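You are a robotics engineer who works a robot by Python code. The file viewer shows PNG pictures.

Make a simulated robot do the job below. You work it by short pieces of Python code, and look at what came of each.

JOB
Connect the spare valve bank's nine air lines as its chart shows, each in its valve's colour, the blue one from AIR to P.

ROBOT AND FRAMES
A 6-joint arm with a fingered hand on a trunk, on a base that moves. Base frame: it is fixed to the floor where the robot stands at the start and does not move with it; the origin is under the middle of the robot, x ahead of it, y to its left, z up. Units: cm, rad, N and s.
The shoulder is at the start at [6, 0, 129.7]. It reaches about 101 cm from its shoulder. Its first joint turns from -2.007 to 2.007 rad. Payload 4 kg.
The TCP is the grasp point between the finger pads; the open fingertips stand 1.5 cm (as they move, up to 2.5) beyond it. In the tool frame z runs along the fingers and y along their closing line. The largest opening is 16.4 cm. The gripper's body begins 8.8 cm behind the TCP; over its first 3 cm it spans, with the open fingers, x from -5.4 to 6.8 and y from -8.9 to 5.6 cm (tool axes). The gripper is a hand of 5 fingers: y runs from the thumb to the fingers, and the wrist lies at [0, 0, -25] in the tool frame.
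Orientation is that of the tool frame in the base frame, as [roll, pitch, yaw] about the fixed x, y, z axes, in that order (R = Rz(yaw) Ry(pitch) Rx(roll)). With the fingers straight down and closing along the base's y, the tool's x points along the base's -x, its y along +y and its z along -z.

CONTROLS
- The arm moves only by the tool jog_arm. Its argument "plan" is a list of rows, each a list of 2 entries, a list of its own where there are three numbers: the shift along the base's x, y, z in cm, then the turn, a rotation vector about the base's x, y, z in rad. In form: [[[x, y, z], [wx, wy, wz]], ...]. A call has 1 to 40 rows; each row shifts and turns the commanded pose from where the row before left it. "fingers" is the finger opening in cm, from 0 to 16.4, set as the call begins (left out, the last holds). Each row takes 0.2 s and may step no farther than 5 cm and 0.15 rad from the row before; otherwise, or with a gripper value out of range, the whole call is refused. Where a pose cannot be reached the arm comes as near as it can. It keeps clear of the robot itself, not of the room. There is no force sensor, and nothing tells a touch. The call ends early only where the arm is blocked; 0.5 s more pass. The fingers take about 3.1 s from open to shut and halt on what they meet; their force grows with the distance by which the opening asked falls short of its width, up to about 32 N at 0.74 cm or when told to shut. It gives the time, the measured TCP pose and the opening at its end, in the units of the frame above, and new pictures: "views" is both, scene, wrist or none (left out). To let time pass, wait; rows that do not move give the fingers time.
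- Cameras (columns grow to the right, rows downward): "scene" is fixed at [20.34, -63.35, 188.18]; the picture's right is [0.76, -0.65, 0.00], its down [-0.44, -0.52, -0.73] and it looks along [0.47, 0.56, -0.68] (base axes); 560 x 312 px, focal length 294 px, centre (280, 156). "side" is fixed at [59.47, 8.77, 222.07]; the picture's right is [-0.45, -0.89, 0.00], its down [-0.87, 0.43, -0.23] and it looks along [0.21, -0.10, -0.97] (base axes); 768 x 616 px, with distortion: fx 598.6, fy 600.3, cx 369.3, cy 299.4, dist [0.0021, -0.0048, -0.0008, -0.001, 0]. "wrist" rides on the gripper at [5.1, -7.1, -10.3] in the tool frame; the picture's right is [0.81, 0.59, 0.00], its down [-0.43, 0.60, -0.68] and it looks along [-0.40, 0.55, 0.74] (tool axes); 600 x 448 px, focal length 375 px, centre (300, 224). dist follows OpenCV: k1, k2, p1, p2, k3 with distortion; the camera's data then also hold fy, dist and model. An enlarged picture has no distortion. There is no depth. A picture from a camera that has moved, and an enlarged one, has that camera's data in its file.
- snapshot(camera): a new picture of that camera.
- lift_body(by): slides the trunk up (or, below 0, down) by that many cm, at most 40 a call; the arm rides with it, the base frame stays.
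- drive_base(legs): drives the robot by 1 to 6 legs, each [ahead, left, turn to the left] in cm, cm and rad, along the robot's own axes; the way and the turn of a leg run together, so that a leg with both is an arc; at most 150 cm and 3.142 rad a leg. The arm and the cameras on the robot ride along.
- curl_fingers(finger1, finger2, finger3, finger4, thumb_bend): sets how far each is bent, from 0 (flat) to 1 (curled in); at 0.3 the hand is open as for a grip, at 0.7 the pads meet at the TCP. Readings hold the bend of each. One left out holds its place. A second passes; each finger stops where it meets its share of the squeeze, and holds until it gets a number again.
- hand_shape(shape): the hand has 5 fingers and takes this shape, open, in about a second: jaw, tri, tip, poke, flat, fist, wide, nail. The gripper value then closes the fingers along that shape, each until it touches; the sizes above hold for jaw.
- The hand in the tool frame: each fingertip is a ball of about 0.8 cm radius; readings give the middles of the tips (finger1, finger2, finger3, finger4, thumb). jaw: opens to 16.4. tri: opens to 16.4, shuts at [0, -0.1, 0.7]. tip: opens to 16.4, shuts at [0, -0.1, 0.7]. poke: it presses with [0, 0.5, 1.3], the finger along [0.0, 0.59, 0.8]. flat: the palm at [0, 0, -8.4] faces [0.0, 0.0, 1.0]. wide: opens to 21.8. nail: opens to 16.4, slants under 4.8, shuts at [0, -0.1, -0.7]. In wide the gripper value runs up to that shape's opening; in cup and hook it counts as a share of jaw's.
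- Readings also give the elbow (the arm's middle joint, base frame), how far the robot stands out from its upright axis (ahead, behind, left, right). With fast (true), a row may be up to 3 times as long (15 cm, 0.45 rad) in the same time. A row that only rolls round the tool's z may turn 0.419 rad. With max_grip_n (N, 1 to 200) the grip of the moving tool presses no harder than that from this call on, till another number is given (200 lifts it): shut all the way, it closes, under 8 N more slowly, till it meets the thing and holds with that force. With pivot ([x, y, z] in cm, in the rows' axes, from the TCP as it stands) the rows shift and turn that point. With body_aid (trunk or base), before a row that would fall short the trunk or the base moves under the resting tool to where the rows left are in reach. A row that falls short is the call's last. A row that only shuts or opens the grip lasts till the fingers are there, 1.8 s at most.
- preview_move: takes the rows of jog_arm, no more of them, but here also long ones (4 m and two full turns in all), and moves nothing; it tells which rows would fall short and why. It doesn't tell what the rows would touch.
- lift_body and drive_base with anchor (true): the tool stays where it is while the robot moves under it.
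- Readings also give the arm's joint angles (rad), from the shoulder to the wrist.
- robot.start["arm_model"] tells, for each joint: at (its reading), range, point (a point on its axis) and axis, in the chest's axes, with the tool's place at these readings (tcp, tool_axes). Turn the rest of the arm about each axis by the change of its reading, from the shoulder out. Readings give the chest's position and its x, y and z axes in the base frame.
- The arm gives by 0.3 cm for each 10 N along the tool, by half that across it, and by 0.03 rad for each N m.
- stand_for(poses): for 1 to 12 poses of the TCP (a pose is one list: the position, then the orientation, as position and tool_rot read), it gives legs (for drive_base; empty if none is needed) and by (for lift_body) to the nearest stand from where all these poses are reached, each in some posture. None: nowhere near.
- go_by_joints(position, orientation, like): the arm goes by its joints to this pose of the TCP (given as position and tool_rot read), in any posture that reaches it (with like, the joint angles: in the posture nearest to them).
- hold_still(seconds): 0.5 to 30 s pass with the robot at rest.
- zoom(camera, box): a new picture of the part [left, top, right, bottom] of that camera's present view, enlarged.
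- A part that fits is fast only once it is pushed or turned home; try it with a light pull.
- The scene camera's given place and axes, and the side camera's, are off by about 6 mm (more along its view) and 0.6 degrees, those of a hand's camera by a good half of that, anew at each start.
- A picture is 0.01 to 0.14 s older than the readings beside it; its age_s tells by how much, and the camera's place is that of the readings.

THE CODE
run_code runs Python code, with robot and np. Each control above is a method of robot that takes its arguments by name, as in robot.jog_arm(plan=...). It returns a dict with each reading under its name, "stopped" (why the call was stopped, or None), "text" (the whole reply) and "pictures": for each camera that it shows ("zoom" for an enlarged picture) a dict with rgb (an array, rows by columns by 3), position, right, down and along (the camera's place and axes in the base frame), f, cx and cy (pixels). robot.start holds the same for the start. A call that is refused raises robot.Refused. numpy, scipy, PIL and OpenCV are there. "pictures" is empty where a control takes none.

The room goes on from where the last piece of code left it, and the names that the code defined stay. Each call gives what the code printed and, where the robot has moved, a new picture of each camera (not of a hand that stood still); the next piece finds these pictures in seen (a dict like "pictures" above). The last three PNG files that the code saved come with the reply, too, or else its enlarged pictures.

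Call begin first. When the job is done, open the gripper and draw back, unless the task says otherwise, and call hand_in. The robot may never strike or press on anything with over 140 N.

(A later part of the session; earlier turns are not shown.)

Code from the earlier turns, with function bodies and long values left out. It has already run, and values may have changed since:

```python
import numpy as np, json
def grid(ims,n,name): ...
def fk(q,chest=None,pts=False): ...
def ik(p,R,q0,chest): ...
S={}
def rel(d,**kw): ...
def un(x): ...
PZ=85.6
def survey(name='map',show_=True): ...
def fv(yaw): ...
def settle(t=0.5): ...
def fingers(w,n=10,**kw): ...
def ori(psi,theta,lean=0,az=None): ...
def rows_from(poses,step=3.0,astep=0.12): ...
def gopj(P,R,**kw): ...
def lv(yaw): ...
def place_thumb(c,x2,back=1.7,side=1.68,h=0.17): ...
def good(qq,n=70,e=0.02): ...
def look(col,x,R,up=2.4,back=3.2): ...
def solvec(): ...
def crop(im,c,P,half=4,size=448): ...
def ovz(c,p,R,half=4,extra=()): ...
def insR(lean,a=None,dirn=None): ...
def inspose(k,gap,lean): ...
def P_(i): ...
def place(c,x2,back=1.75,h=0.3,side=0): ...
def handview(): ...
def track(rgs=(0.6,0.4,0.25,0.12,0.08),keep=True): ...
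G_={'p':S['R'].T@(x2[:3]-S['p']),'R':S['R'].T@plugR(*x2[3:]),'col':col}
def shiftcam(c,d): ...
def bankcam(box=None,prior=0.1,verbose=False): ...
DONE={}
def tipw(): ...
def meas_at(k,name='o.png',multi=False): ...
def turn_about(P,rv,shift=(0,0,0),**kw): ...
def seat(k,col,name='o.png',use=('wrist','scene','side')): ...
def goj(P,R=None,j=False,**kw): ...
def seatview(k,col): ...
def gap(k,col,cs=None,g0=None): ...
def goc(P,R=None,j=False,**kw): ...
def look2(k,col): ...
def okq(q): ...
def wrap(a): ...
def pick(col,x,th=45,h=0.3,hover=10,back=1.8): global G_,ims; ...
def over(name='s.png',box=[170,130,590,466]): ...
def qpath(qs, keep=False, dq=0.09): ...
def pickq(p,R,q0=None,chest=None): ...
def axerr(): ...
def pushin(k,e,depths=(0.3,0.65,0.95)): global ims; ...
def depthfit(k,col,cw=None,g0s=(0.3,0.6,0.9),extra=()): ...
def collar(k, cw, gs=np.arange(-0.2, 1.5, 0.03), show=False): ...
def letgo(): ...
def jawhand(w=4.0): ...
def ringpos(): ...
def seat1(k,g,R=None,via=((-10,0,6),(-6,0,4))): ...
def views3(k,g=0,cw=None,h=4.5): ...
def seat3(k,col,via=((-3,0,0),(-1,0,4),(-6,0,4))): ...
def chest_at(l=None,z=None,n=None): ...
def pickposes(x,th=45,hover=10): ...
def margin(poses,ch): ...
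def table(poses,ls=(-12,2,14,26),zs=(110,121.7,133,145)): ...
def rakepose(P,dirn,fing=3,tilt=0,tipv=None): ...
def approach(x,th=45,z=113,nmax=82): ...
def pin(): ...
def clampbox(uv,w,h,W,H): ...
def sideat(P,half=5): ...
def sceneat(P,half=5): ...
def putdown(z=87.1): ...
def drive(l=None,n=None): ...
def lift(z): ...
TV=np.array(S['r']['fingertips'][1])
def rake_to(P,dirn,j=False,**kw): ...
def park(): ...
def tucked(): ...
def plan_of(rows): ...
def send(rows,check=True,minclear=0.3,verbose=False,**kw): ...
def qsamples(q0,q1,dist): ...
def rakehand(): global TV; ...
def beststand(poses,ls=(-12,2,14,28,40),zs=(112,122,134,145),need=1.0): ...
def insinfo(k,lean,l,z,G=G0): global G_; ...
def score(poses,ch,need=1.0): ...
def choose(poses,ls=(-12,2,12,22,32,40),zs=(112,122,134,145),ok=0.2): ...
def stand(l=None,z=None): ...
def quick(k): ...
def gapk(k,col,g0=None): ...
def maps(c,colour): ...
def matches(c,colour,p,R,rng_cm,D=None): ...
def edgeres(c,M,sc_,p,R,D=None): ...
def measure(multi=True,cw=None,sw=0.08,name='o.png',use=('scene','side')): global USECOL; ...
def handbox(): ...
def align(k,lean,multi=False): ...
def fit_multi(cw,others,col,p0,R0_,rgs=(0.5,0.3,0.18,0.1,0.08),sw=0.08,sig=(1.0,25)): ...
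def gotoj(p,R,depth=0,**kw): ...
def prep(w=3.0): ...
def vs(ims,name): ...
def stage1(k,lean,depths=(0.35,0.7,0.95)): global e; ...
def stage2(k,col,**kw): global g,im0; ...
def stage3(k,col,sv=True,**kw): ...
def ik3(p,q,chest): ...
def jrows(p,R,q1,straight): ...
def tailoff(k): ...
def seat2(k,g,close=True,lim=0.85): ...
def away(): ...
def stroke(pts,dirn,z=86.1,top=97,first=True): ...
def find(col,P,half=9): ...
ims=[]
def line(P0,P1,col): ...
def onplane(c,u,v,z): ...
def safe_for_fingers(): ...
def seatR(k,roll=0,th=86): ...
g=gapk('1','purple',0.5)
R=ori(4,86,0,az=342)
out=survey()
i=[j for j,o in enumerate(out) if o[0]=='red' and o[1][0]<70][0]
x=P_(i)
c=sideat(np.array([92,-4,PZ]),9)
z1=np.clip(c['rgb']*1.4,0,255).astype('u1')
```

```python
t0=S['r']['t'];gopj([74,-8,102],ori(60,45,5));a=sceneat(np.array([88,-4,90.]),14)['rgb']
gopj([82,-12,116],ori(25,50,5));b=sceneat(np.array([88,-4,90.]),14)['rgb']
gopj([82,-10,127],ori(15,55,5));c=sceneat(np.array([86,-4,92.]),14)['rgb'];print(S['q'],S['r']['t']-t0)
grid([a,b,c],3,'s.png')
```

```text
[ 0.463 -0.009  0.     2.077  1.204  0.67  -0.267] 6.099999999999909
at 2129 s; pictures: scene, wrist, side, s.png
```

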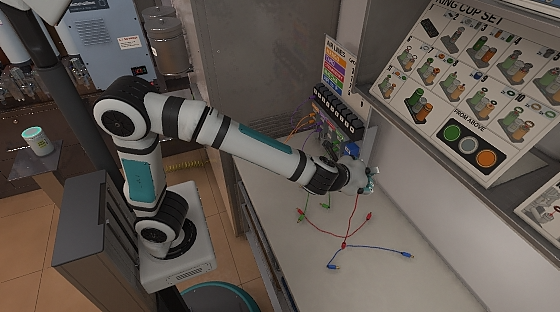

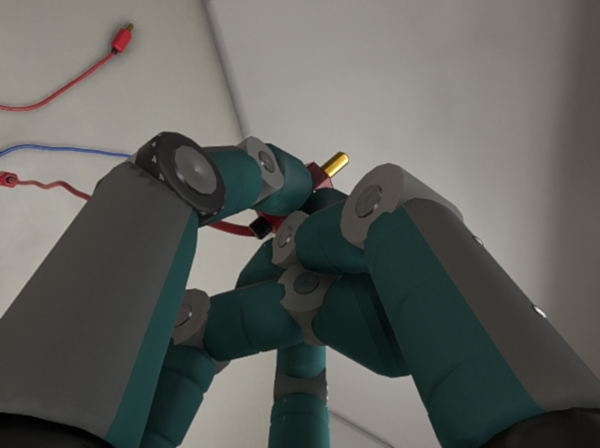

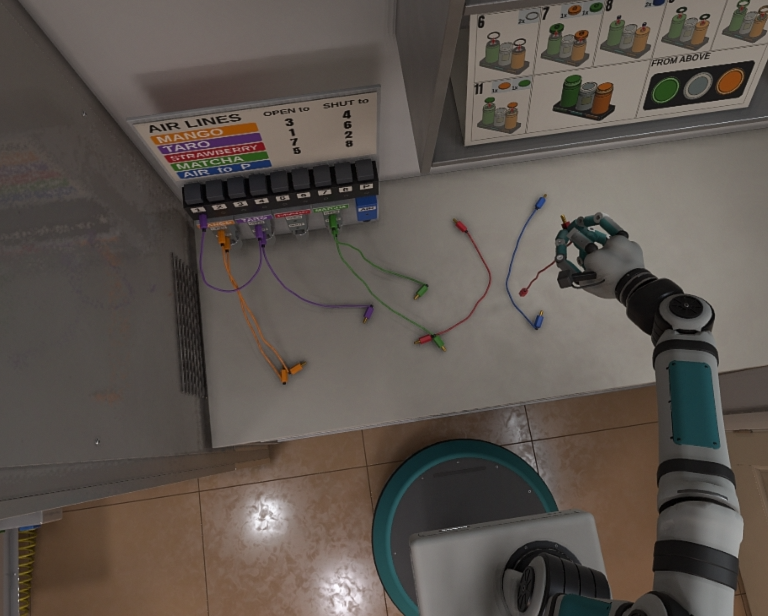

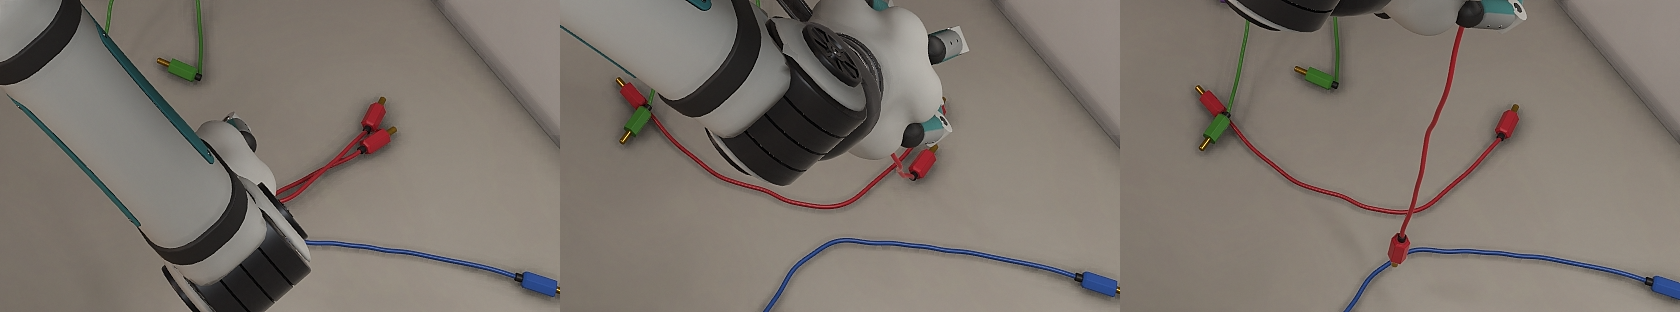

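```python
gopj([73,22,127.5],ori(-18,62,8));settle(0.5);gopj([74,23,123.5],ori(-18,60,10));gopj([82,29,118],ori(-12,55,10))
p_,R_=inspose('SS',9,12);gotoj(p_+[0,-1,8],R_);settle();print(S['r']['t']-t0,S['q']);measure();print(insinfo('SS',12,2,122,G_),insinfo('SS',6,2,122,G_))
```

```text
17.40000000000009 [-0.59   0.541  0.     1.765  1.876 -0.276 -0.037]
measure: face [ 90.64  35.43 107.49] axis [ 0.985 -0.025  0.171] | hand [0.93 0.45 1.95] [ 0.83 -0.03  0.56] alpha 56 [94, 45, 79] [-0.04  0.02  0.  ]
(np.float64(0.24), np.float64(0.01), np.float64(2.5), np.float64(0.26), np.float64(7.3)) (np.float64(0.36), np.float64(0.17), np.float64(2.5), np.float64(0.26), np.float64(7.3))
at 2140 s; pictures: scene, wrist, side, o.png
```

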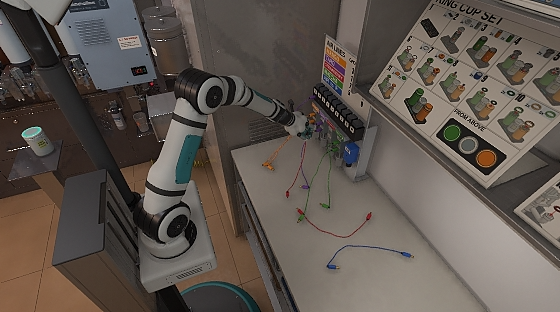

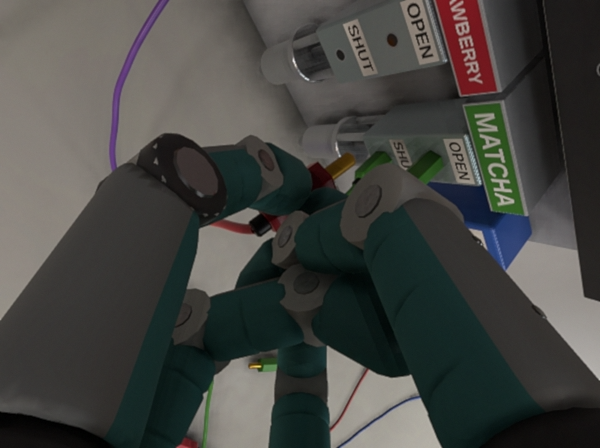

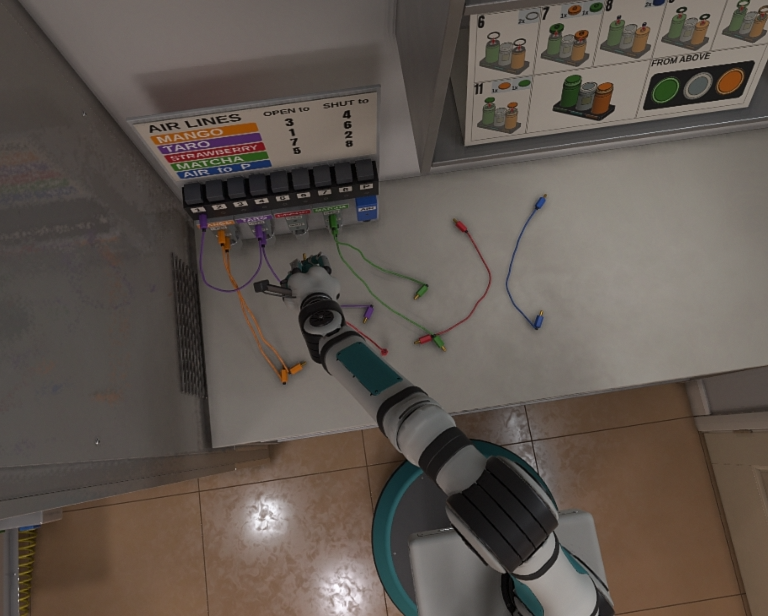

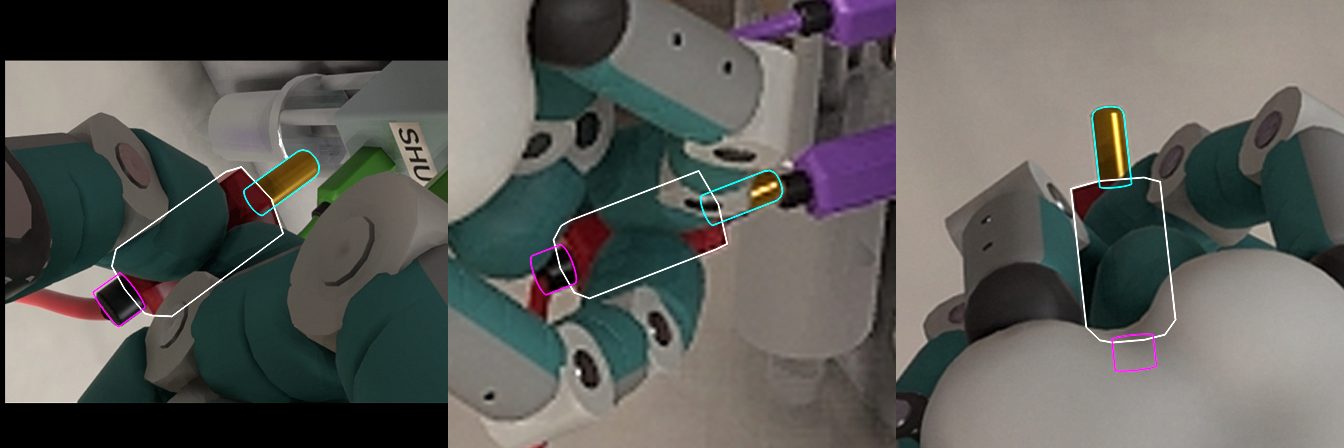

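```python
stage1('SS',7,depths=(0.35,0.7,1.0))
```

```text
measure: face [ 92.6   36.74 100.28] axis [0.999 0.019 0.028] | hand [0.94 0.49 1.99] [ 0.84 -0.05  0.54] alpha 58 [108, 50, 43] [0.03 0.05 0.01]
holes ['SO', 'SS'] [-0.   -0.04 -0.02] 0.3
measure: face [95.51 36.72 99.35] axis [1.    0.015 0.002] | hand [0.95 0.48 1.95] [ 0.84 -0.06  0.53] alpha 58 [101, 33, 7] [-0.02  0.04  0.02]
  tip-hole [-3.87  0.01 -0.  ]
holes ['SO', 'SS', 'SS'] [ 0.03 -0.02 -0.03] 0.4
measure: face [97.86 36.64 99.35] axis [ 1.     0.008 -0.001] | hand [0.96 0.47 1.94] [ 0.84 -0.06  0.54] alpha 58 [102, 26, 16] [0.04 0.03 0.03]
  tip-hole [-1.51 -0.07 -0.01]
holes ['SO', 'SS', 'SS'] [-0.12 -0.05 -0.02] 0.2
measure: face [98.85 36.69 99.31] axis [ 1.    -0.007  0.006] | hand [0.96 0.45 1.92] [ 0.85 -0.04  0.53] alpha 58 [97, 15, 2] [-0.04  0.04  0.01]
  tip-hole [-0.53 -0.05 -0.04]
axis err [-0.   0.4  0.6] [-0.518  0.901  0.     1.26   2.733 -0.463 -0.948]
  hand depth [0.29 0.09 0.07] dev [ 0.14 -0.07 -0.06] 2[0.64, 0.32, -0.41] f3[-0.21, 1.54, 0.38] f4[2. 7] th[-0.24, -0.67, 0.2]
  hand depth [0.62 0.17 0.  ] dev [ 0.13  0.   -0.12] 2[0.64, 0.32, -0.41] f3[-0.31, 1.57, 0.33] f4[2. 7] th[-0.24, -0.67, 0.2]
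  hand depth [0.84 0.1  0.02] dev [ 0.05 -0.07 -0.1 ] 2[0.64, 0.32, -0.41] f3[-0.3, 1.47, 0.32] f4[2.2 7] th[-0.24, -0.67, 0.2]
at 2153 s; pictures: scene, wrist, side, o.png
```

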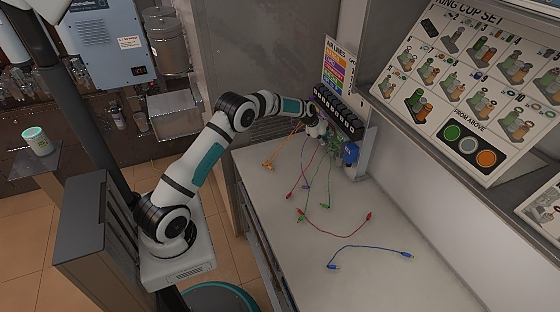

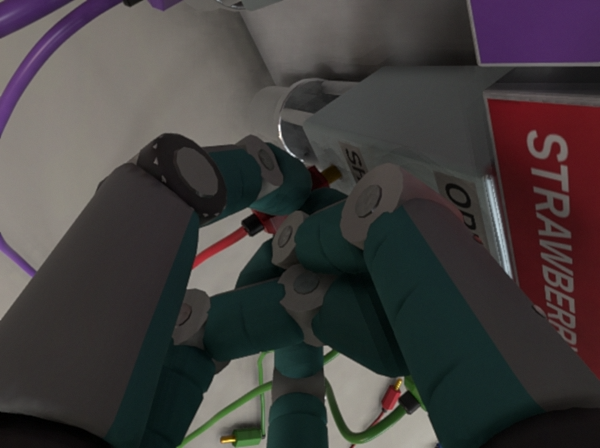

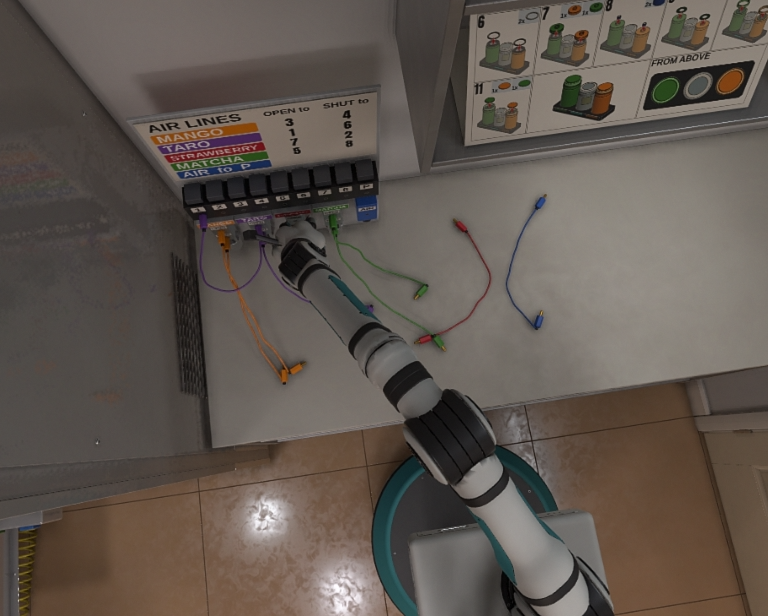

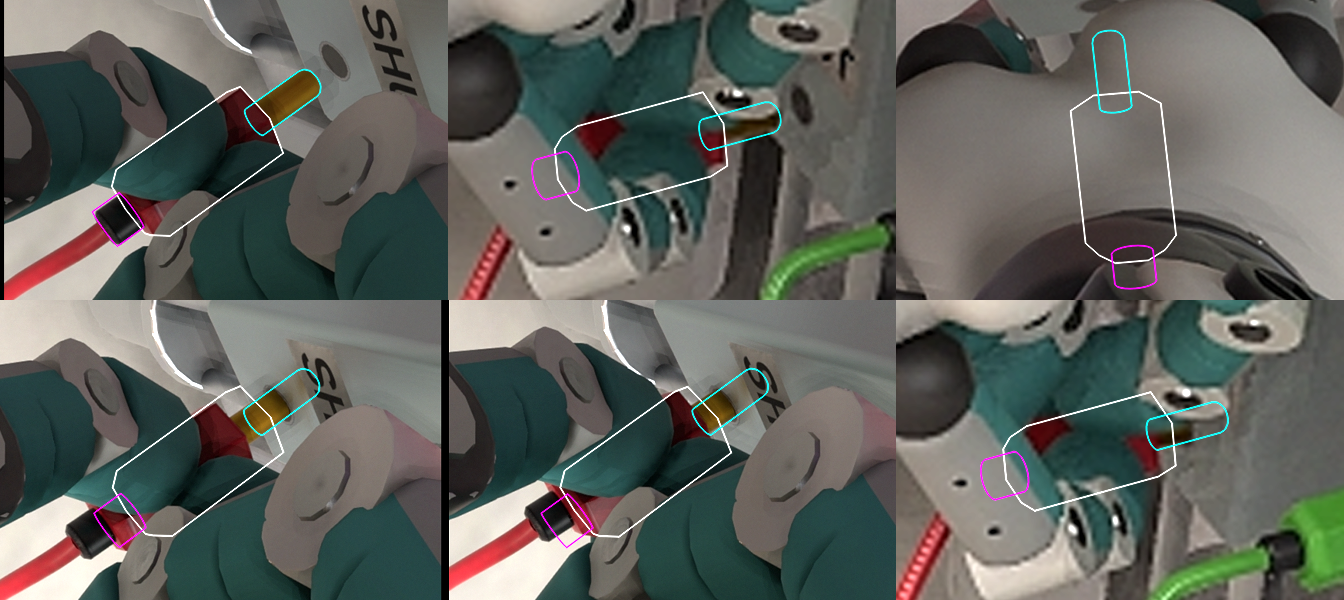

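```python
def more(k,steps):
    global ims
    ims=[]
    for s in steps: rel(s,step=0.15);settle();quick(k)
    vs([np.hstack([i[:300] for i in ims]+[ims[-1][300:]])],'o.png')
more('SS',([0.1,-0.17,0],[0.25,0,0]))
```

```text
hand depth [ 0.97 -0.08  0.01] dev [ 0.08 -0.08 -0.12] 2[0.64, 0.32, -0.41] f3[-0.3, 1.47, 0.32] f4[2.2 7] th[-0.24, -0.67, 0.2]
  hand depth [ 1.21 -0.03  0.09] dev [ 0.07 -0.03 -0.03] 2[0.64, 0.42, -0.39] f3[-0.3, 1.47, 0.32] f4[2.2 7] th[-0.24, -0.67, 0.2]
at 2156 s; pictures: scene, wrist, side, o.png
```

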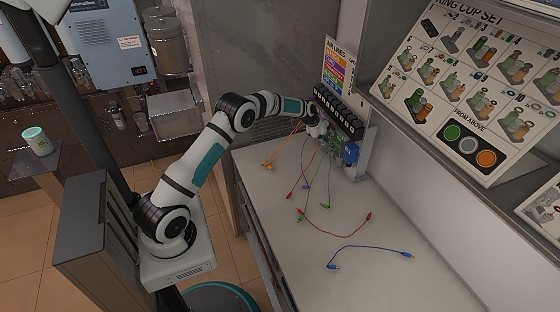

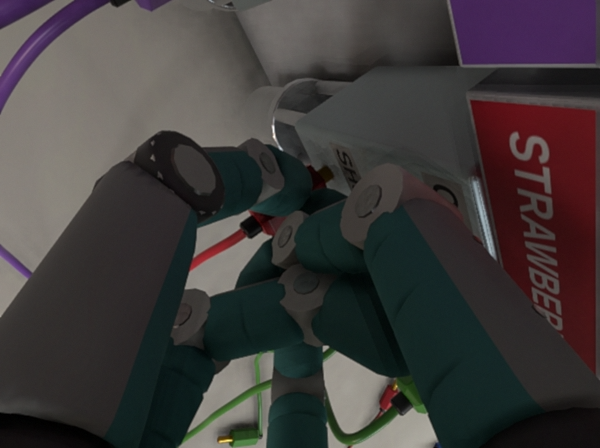

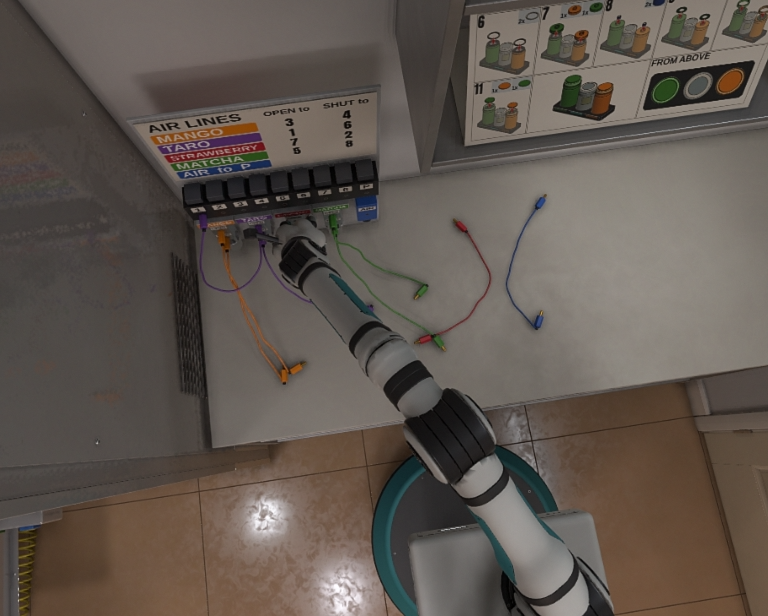

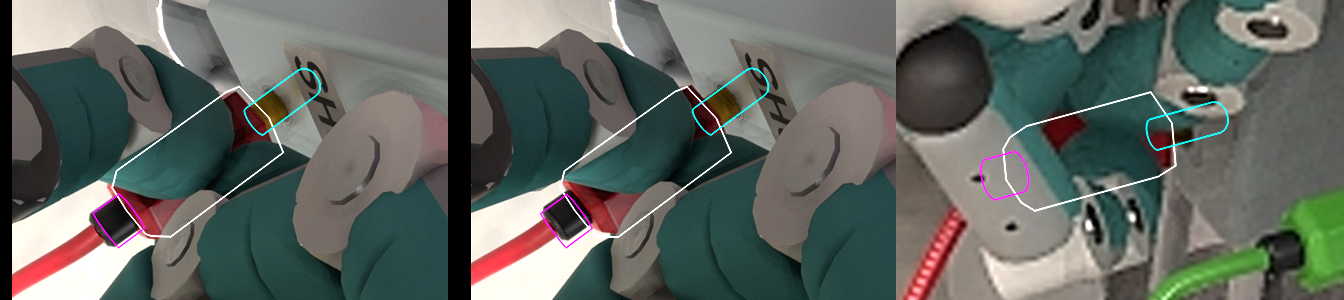

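```python
def safe_for_fingers():
    P=pin();gopj([min(P[0],80),min(P[1],43),max(P[2],121 if P[2]>114 else 114)],S['cR'])
stage2('SS','red')
```

```text
f1[-1.23, 0.77, -2.7] f2[0.58, 0.43, -0.42] f3[-0.82, 2.83, 0.58] f4[2.21, 0.08, -5.17] th[-0.8, -2.45, 0.49] [ 0.18  0.05 -0.04]
gap SS (np.float64(0.56), 133, array([-3. , -0.4,  9. ]))
holes ['SO'] [ 0.    0.04 -0.04] 0.1
ring [-5.12  0.11 -0.05] [-0.679  1.089  0.     1.553  0.77  -1.122  1.543]
holes ['SO'] [0.03 0.03 0.09] 0.2
ring [-2.58  0.04  0.03] [ 0.18  0.24 -0.12] f1[2.66, -0.79, 0.62] f2[1.53, 2.35, 0.56] f3[-1.56, 2.31, 0.61] f4[-2.61, -0.93, 0.6] th[-0.02, -2.77, 0.6]
at 2183 s; pictures: scene, wrist, side, o.png
```

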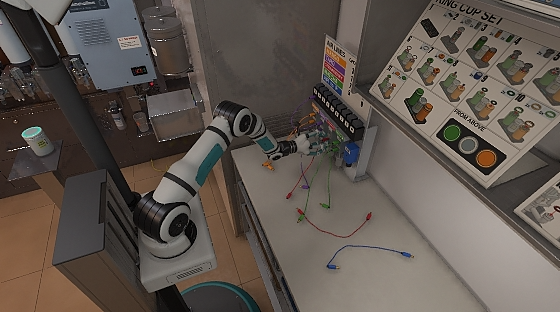

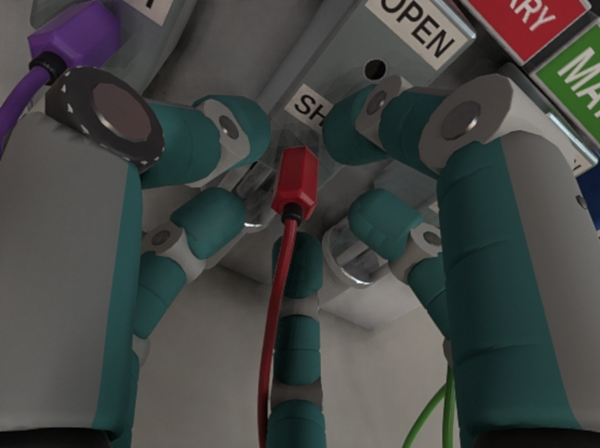

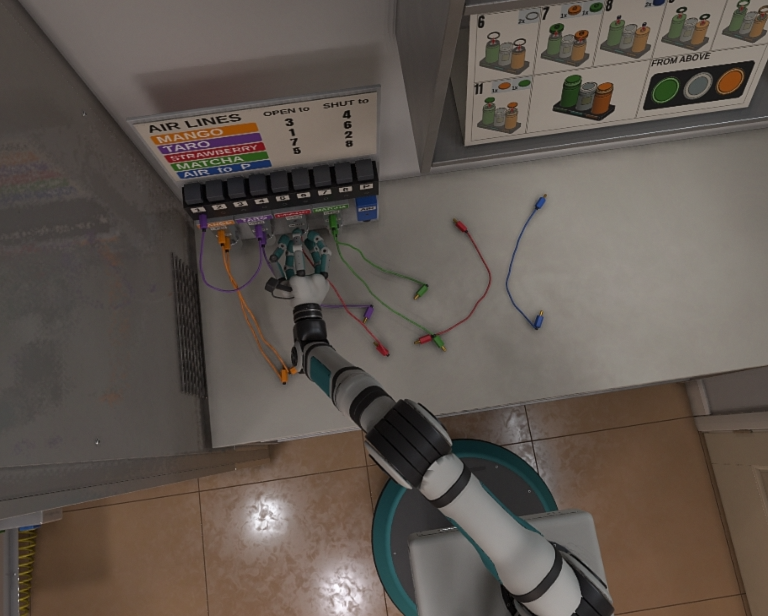

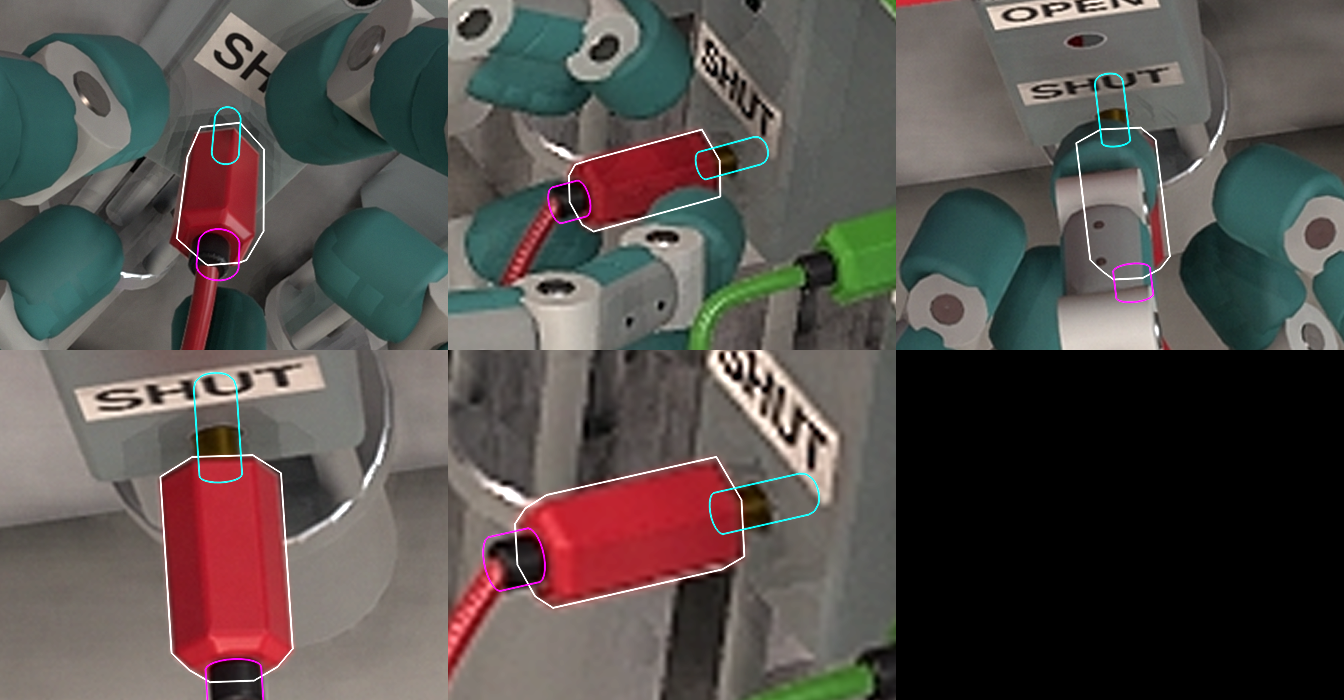

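```python
stage3('SS','red',sv=False);away();out=survey()
i=min([j for j,o in enumerate(out) if o[0]=='red'],key=lambda j:np.linalg.norm(out[j][1][:2]-[72,21]));x=P_(i);print(x.round(1),choose(pickposes(x),ls=(12,22,32,40)))
```

```text
closed [1.08 1.25 1.38 1.12 1.  ] tail off [-0.08 -0.06]
  now [-0.09 -0.01]
push (moved, give) [(0.22, 0.02), (0.35, -0.05), (0.36, -0.24), (0.49, -0.31), (0.47, -0.53), (0.56, -0.64), (0.59, -0.81), (0.63, -0.97)]
rest 0.51 pulled 0.50 back 0.52
gap SS (np.float64(0.45), 129, array([-0.5, -0. , 30.1]))
dict_keys(['GS', 'GO', 'MS', 'MO', 'TS', 'TO', '1'])
0 blue [ 76.5  -15.23] -28.8 (145, 0.009)
1 blue [104.81 -21.87] -42.8 (139, 0.006)
2 green [85.6  11.86] 128.5 (149, 0.019)
3 green [72.95  8.44] -152.9 (160, 0.015)
4 orange [72.67 44.91] -2.8 (99, 0.028)
5 orange [73.13 40.9 ] -65.8 (164, 0.022)
6 purple [81.95 24.66] 147.1 (116, 0.01)
7 red [74.74 23.57] 78.5 (154, 0.018)
8 red [74.78 13.26] 102.5 (160, 0.013)
9 red [101.77  -0.29] 34.8 (156, 0.01)
[74.7 23.6 85.6 78.5 -0.1 -0.1] (None, np.float64(0.55))
at 2215 s; pictures: scene, wrist, side, o.png, map.png
```

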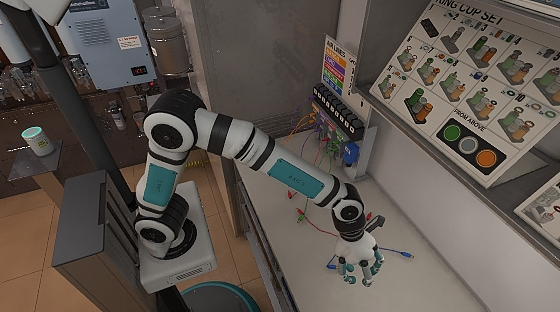

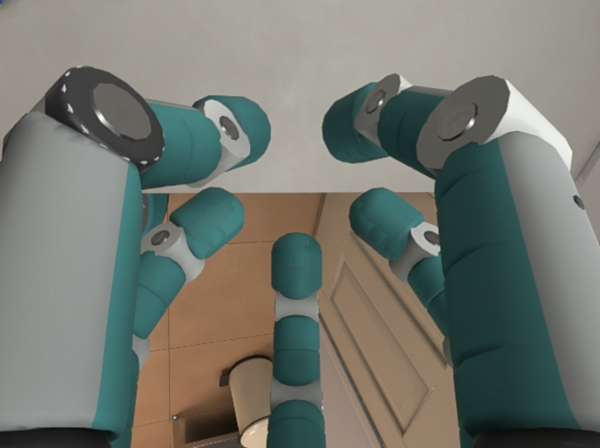

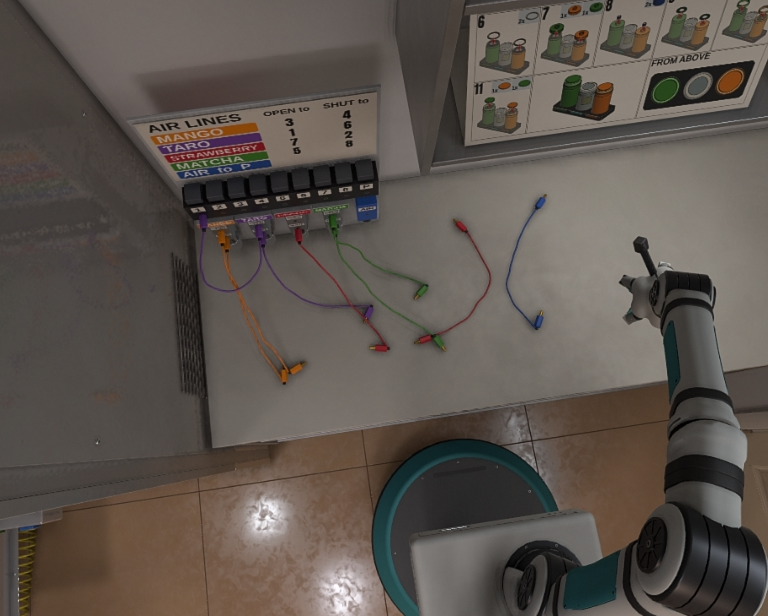

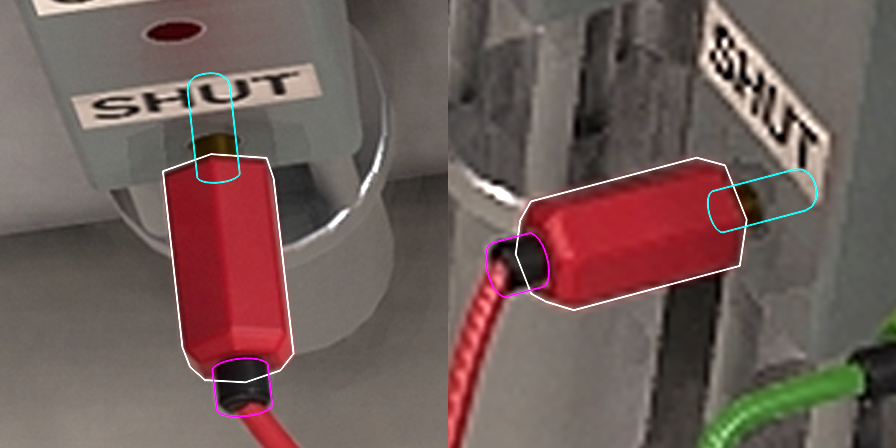

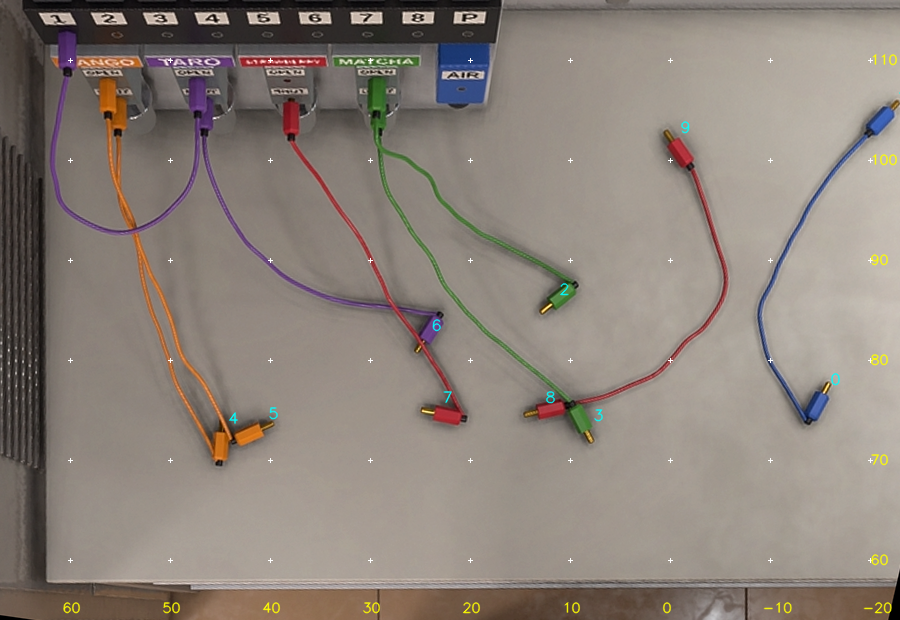

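```python
gopj([78,10,114],ori(-10,60,5));gopj([82,34,113],ori(0,75,0))
e,cw=seat1('SS',0.45);fingers(0,10,max_grip_n=200);settle(1.0);v1=views3('SS',0.45)
seat2('SS',0.45,close=False,lim=1.1);gg=seat3('SS','red');vs([np.hstack(v1)[50:400],S['gapim'][50:400]],'o.png')
```

```text
holes ['SO'] [ 0.02  0.13 -0.04] 0.2
ring [-5.    0.2  -0.25] [-0.674  1.1    0.     1.541  0.764 -1.119  1.548]
holes ['SO'] [ 0.01  0.08 -0.04] 0.2
ring [-2.45 -0.05  0.03] [ 0.2   0.13 -0.25] f1[2.68, -0.96, 0.7] f2[1.67, 2.41, 0.6] f3[-1.69, 2.33, 0.77] f4[-2.64, -0.98, 0.7] th[0.0, -2.78, 0.5]
closed [1.24 1.27 1.12 1.11 1.16] tail off [-0.14  0.18]
  now [0.08 0.01]
push (moved, give) [(0.01, -0.19), (0.29, -0.11), (0.21, -0.39), (0.51, -0.29), (0.64, -0.36), (0.65, -0.55), (0.67, -0.73), (0.69, -0.91), (0.63, -1.17)]
rest 0.71 pulled 0.70 back 0.70
gap SS (np.float64(-0.11), 129, array([-0.9,  2.3, 29.5]))
at 2252 s; pictures: scene, wrist, side, o.png
```

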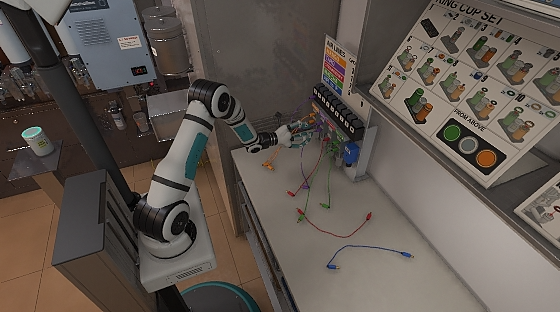

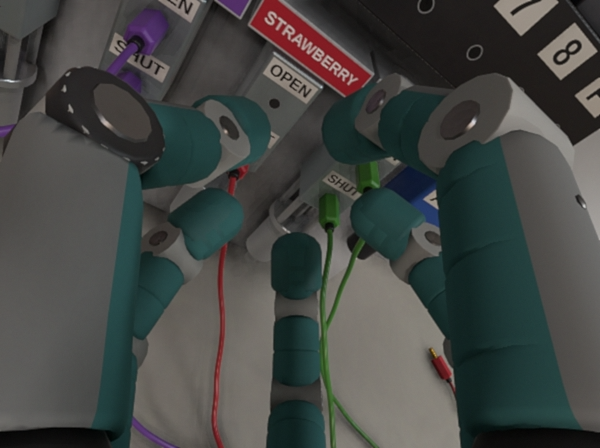

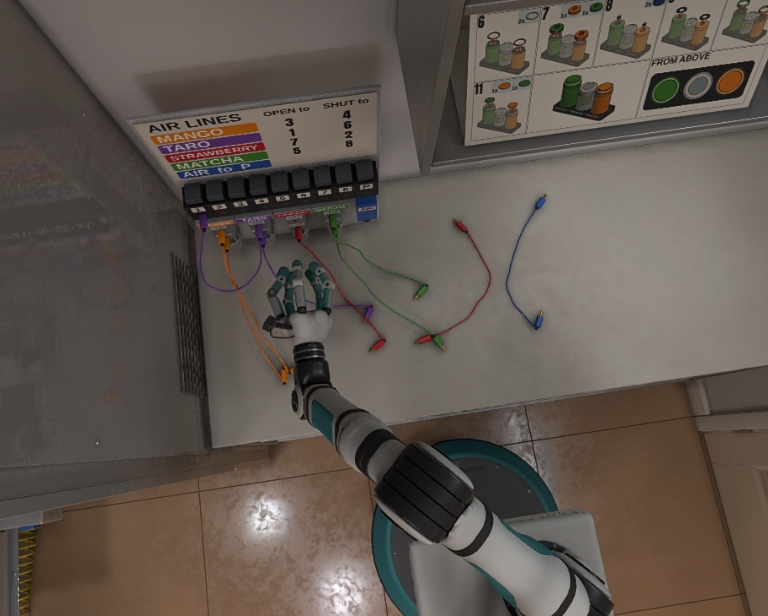

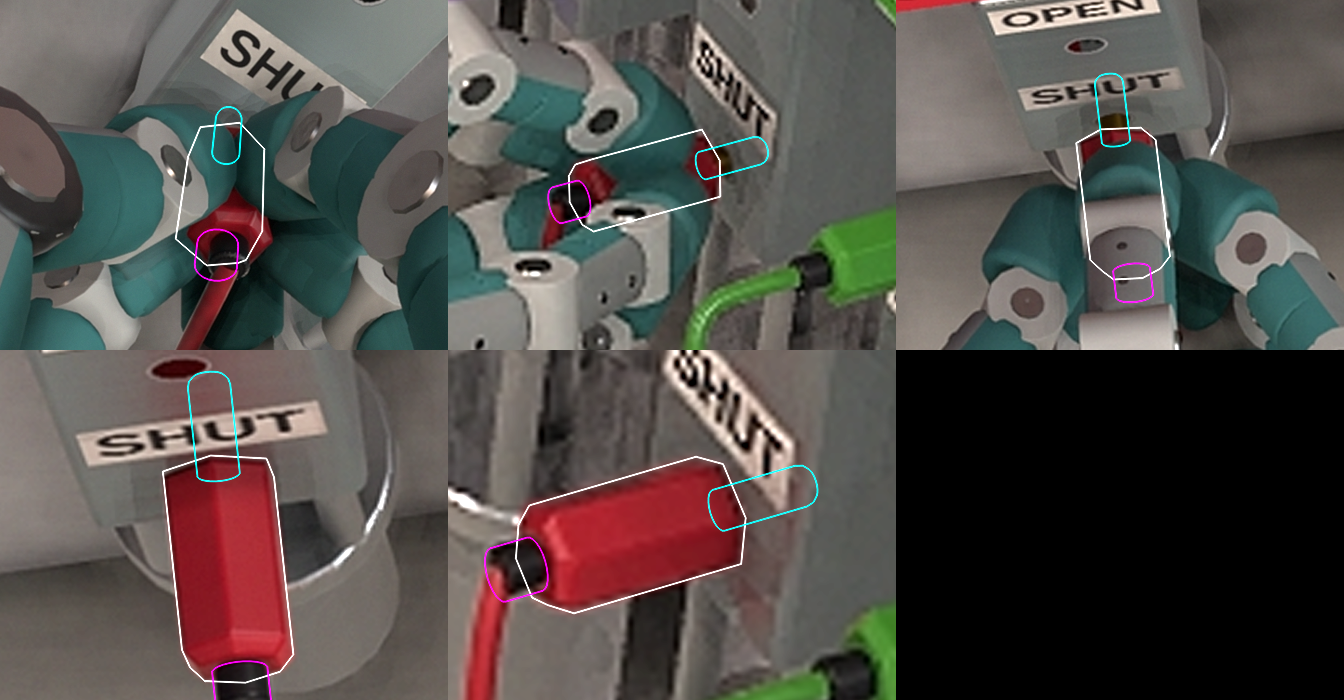

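```python
DONE['SS']='red';away();out=survey()
i=min([j for j,o in enumerate(out) if o[0]=='red'],key=lambda j:np.linalg.norm(out[j][1][:2]-[72,21]));x=P_(i);print(x.round(1),choose(pickposes(x),ls=(-12,2,12,22,32,40)))
```

```text
Traceback (most recent call last):
  File "code47", line 16, in gopj
    def gopj(P,R,**kw): return gotoj(np.array(P,float)-R@PINT,R,**kw)
                               ~~~~~^^^^^^^^^^^^^^^^^^^^^^^^^^^^^^^^^
  File "code140", line 3, in gotoj
    try: return _gotoj1(p,R,**kw)
                ~~~~~~~^^^^^^^^^^
  File "code128", line 16, in gotoj
    return send(rows,**kw)
  File "code111", line 11, in send
    if 'every row is in reach' not in t: raise RuntimeError('preview: '+t[:300])
                                         ^^^^^^^^^^^^^^^^^^^^^^^^^^^^^^^^^^^^^^^
RuntimeError: preview: would fall short: row 15 (row 15: the arm can't take that pose from this posture; short by 1.1 cm and 0.052 rad; another posture of the arm reaches the last pose; with body_aid the robot looks for a place from which the rows are in reach)
fingertips at the last pose, as now bent (base frame): [[62.1
at 2256 s; pictures: scene, wrist, side
```

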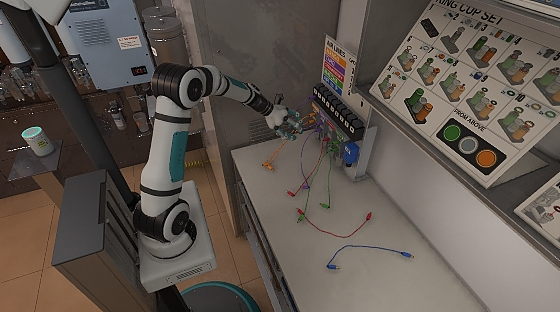

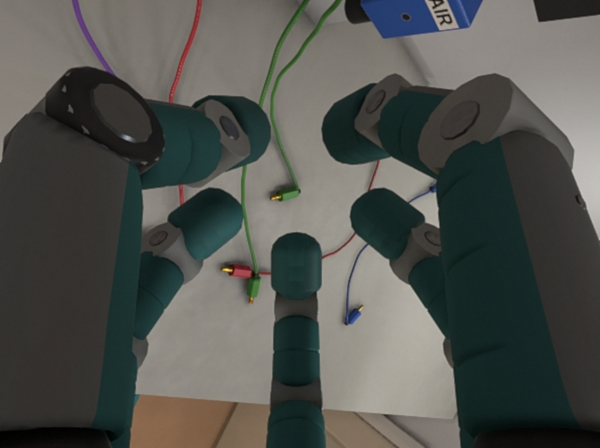

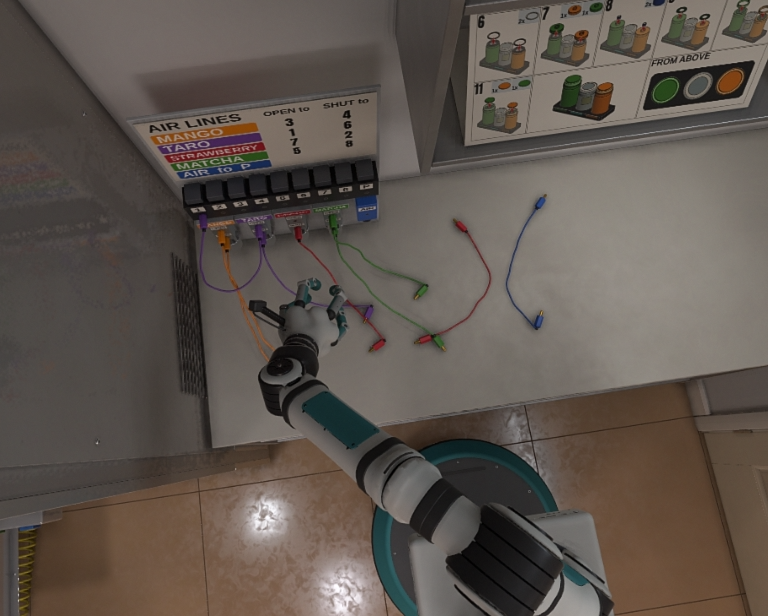

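```python
def cross(j5=None):
    q=ik(S['cp'],S['cR'],S['q'],S['chest'])[0];s=np.sign(q[5]);P=fk(q,S['chest'])[0]
    def leg(w):
        q0=ik(S['cp'],S['cR'],S['q'],S['chest'])[0];q1=q0.copy();q1[4:]=w;q1,e_=ik3(P,q1,S['chest']);assert e_<0.1
        p,R=fk(q1,S['chest']);rows,poses,dv=jrows(p,R,q1,False);send(rows)
    w=q[4:].copy()
    if j5 is not None: w[2]-=j5-w[0];w[0]=j5
    w[1]=s*0.12;leg(w)
    for skip in (0.07,0.05,0.03,0.0):
        q0=S['q'].copy();p0,R0_=fk(q0,S['chest']);poses=[]
        for j6 in ([s*skip,-s*skip] if skip else [s*.06,0,-s*.06])+[-s*0.14]:
            q1=q0.copy();q1[5]=j6;pk,Rk=fk(q1,S['chest']);poses.append((pk-p0+S['cp'],Rk@R0_.T@S['cR']))
        rows=rows_from(poses,4.5,0.149)
        if 'every row' in robot.preview_move(plan=plan_of(rows))['text']: send(rows,check=False);print('crossed',S['q'][4:]);return
    raise RuntimeError('cannot cross')
_gotoj2=gotoj
def gotoj(p,R,**kw):
    try: return _gotoj2(p,R,**kw)
    except RuntimeError as ex:
        if 'preview' not in str(ex) or kw.get('depth'): raise
    assert S['cp'][0]<86 and S['cp'][2]>103,'not in free air for crossing'
    cross();return _gotoj2(p,R,**kw)
park();out=survey()
i=min([j for j,o in enumerate(out) if o[0]=='red'],key=lambda j:np.linalg.norm(out[j][1][:2]-[72,21]));x=P_(i);print(x.round(1),choose(pickposes(x),ls=(-12,2,12,22,32,40)))
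```

```text
crossed [2.094 0.145 0.082]
0 blue [ 76.5  -15.23] -28.8 (145, 0.01)
1 blue [104.81 -21.87] -42.8 (139, 0.007)
2 green [85.6  11.86] 128.5 (150, 0.02)
3 green [72.95  8.44] -152.9 (161, 0.015)
4 orange [72.67 44.91] -2.9 (99, 0.03)
5 orange [73.13 40.9 ] -65.7 (166, 0.022)
6 purple [81.91 24.64] 147.7 (117, 0.013)
7 red [74.65 23.92] 117.6 (157, 0.009)
8 red [74.78 13.26] 102.5 (159, 0.012)
9 red [101.77  -0.29] 34.8 (156, 0.011)
[ 74.6  23.9  85.6 117.6  -0.    5. ] ((np.float64(0.20304416210417744), -12, 134), np.float64(0.12))
at 2265 s; pictures: scene, wrist, side, map.png
```

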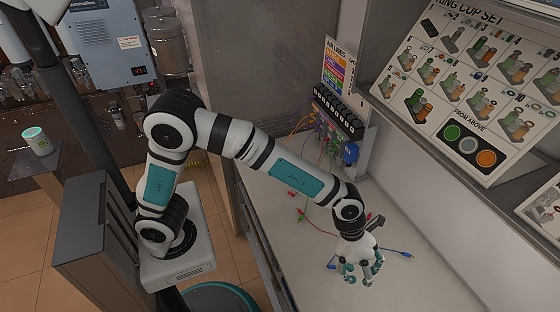

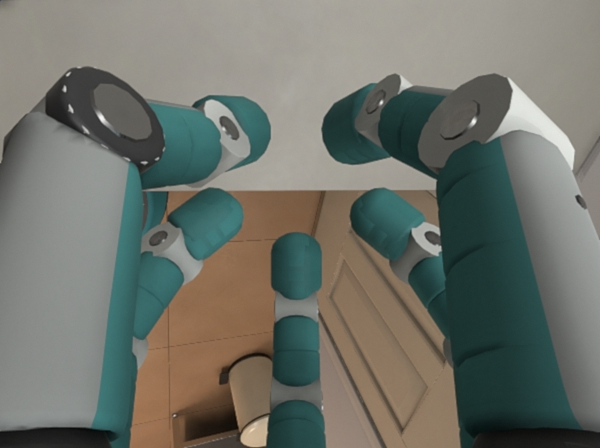

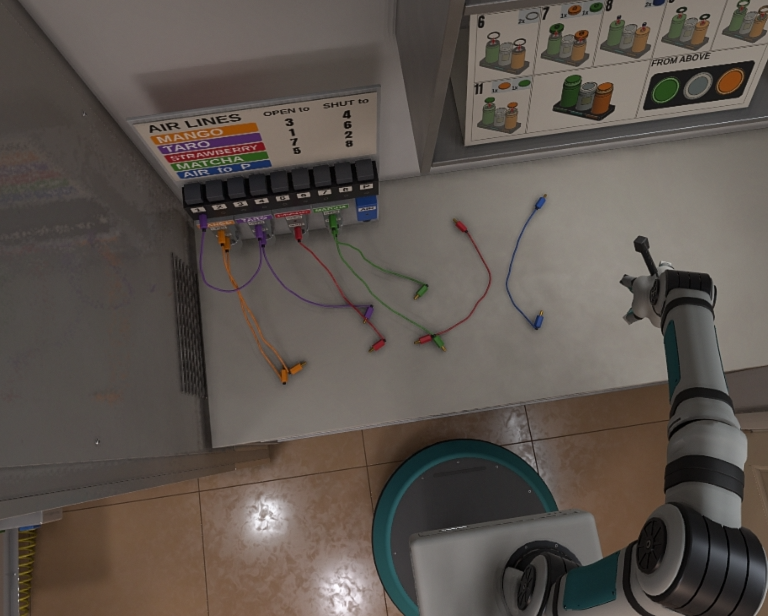

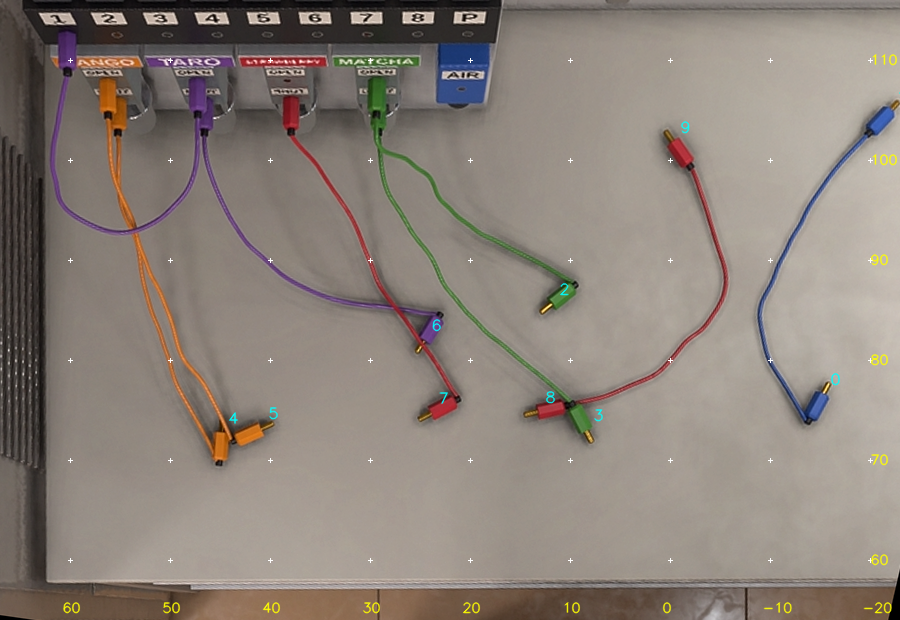

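```python
def swing(x,h1,dirn,r=3.2,lead=32,a0=None):
    h0=x[3];C=x[:2]-3.3*fv(h0)[:2];s=np.sign(h1-h0);A=np.arange(h0-s*(lead+12) if a0 is None else a0,h1-s*lead+s*1e-3,s*8.0)
    pts=[C+r*np.array([np.cos(np.radians(a)),np.sin(np.radians(a))]) for a in A];print(np.round(pts[0],1),np.round(pts[-1],1))
    rake_to([min(pts[0][0],84),pts[0][1],110],dirn,j=True,spin=True);rake_to([*pts[0],97],dirn,j=True);rake_to([*pts[0],88.5],dirn);settle()
    dv=S['p']-S['cp'];pts=[p-dv[:2] for p in pts];z=86.1-dv[2]
    rake_to([*pts[0],z],dirn,step=0.6);settle();assert (S['p']-S['cp'])[2]-dv[2]<0.25,'landed on something'
    send(rows_from([rakepose([*p,z],dirn,1,0,TV) for p in pts[1:]+[pts[-3]]]))
    rake_to([*pts[-3],97],dirn,step=2)
rakehand();swing(x,240,-20)
gopj([74,2,110],ori(-30,15));x=find('red',np.array([73,19.]),6);a=over()
```

```text
f1[-1.29, 0.9, -2.51] f2[1.83, 1.47, -0.81] f3[-0.74, 2.12, -0.75] f4[2.22, 0.23, -4.98] th[-0.69, -2.25, -0.7] [0.89, 0.69, 0.69, 1.0, 0.58]
[77.1 24.1] [73.2 19.8]
[(array([  72.1,   18.2, -172.1]), (160, 0.012))]
at 2304 s; pictures: scene, wrist, side, s.png
```

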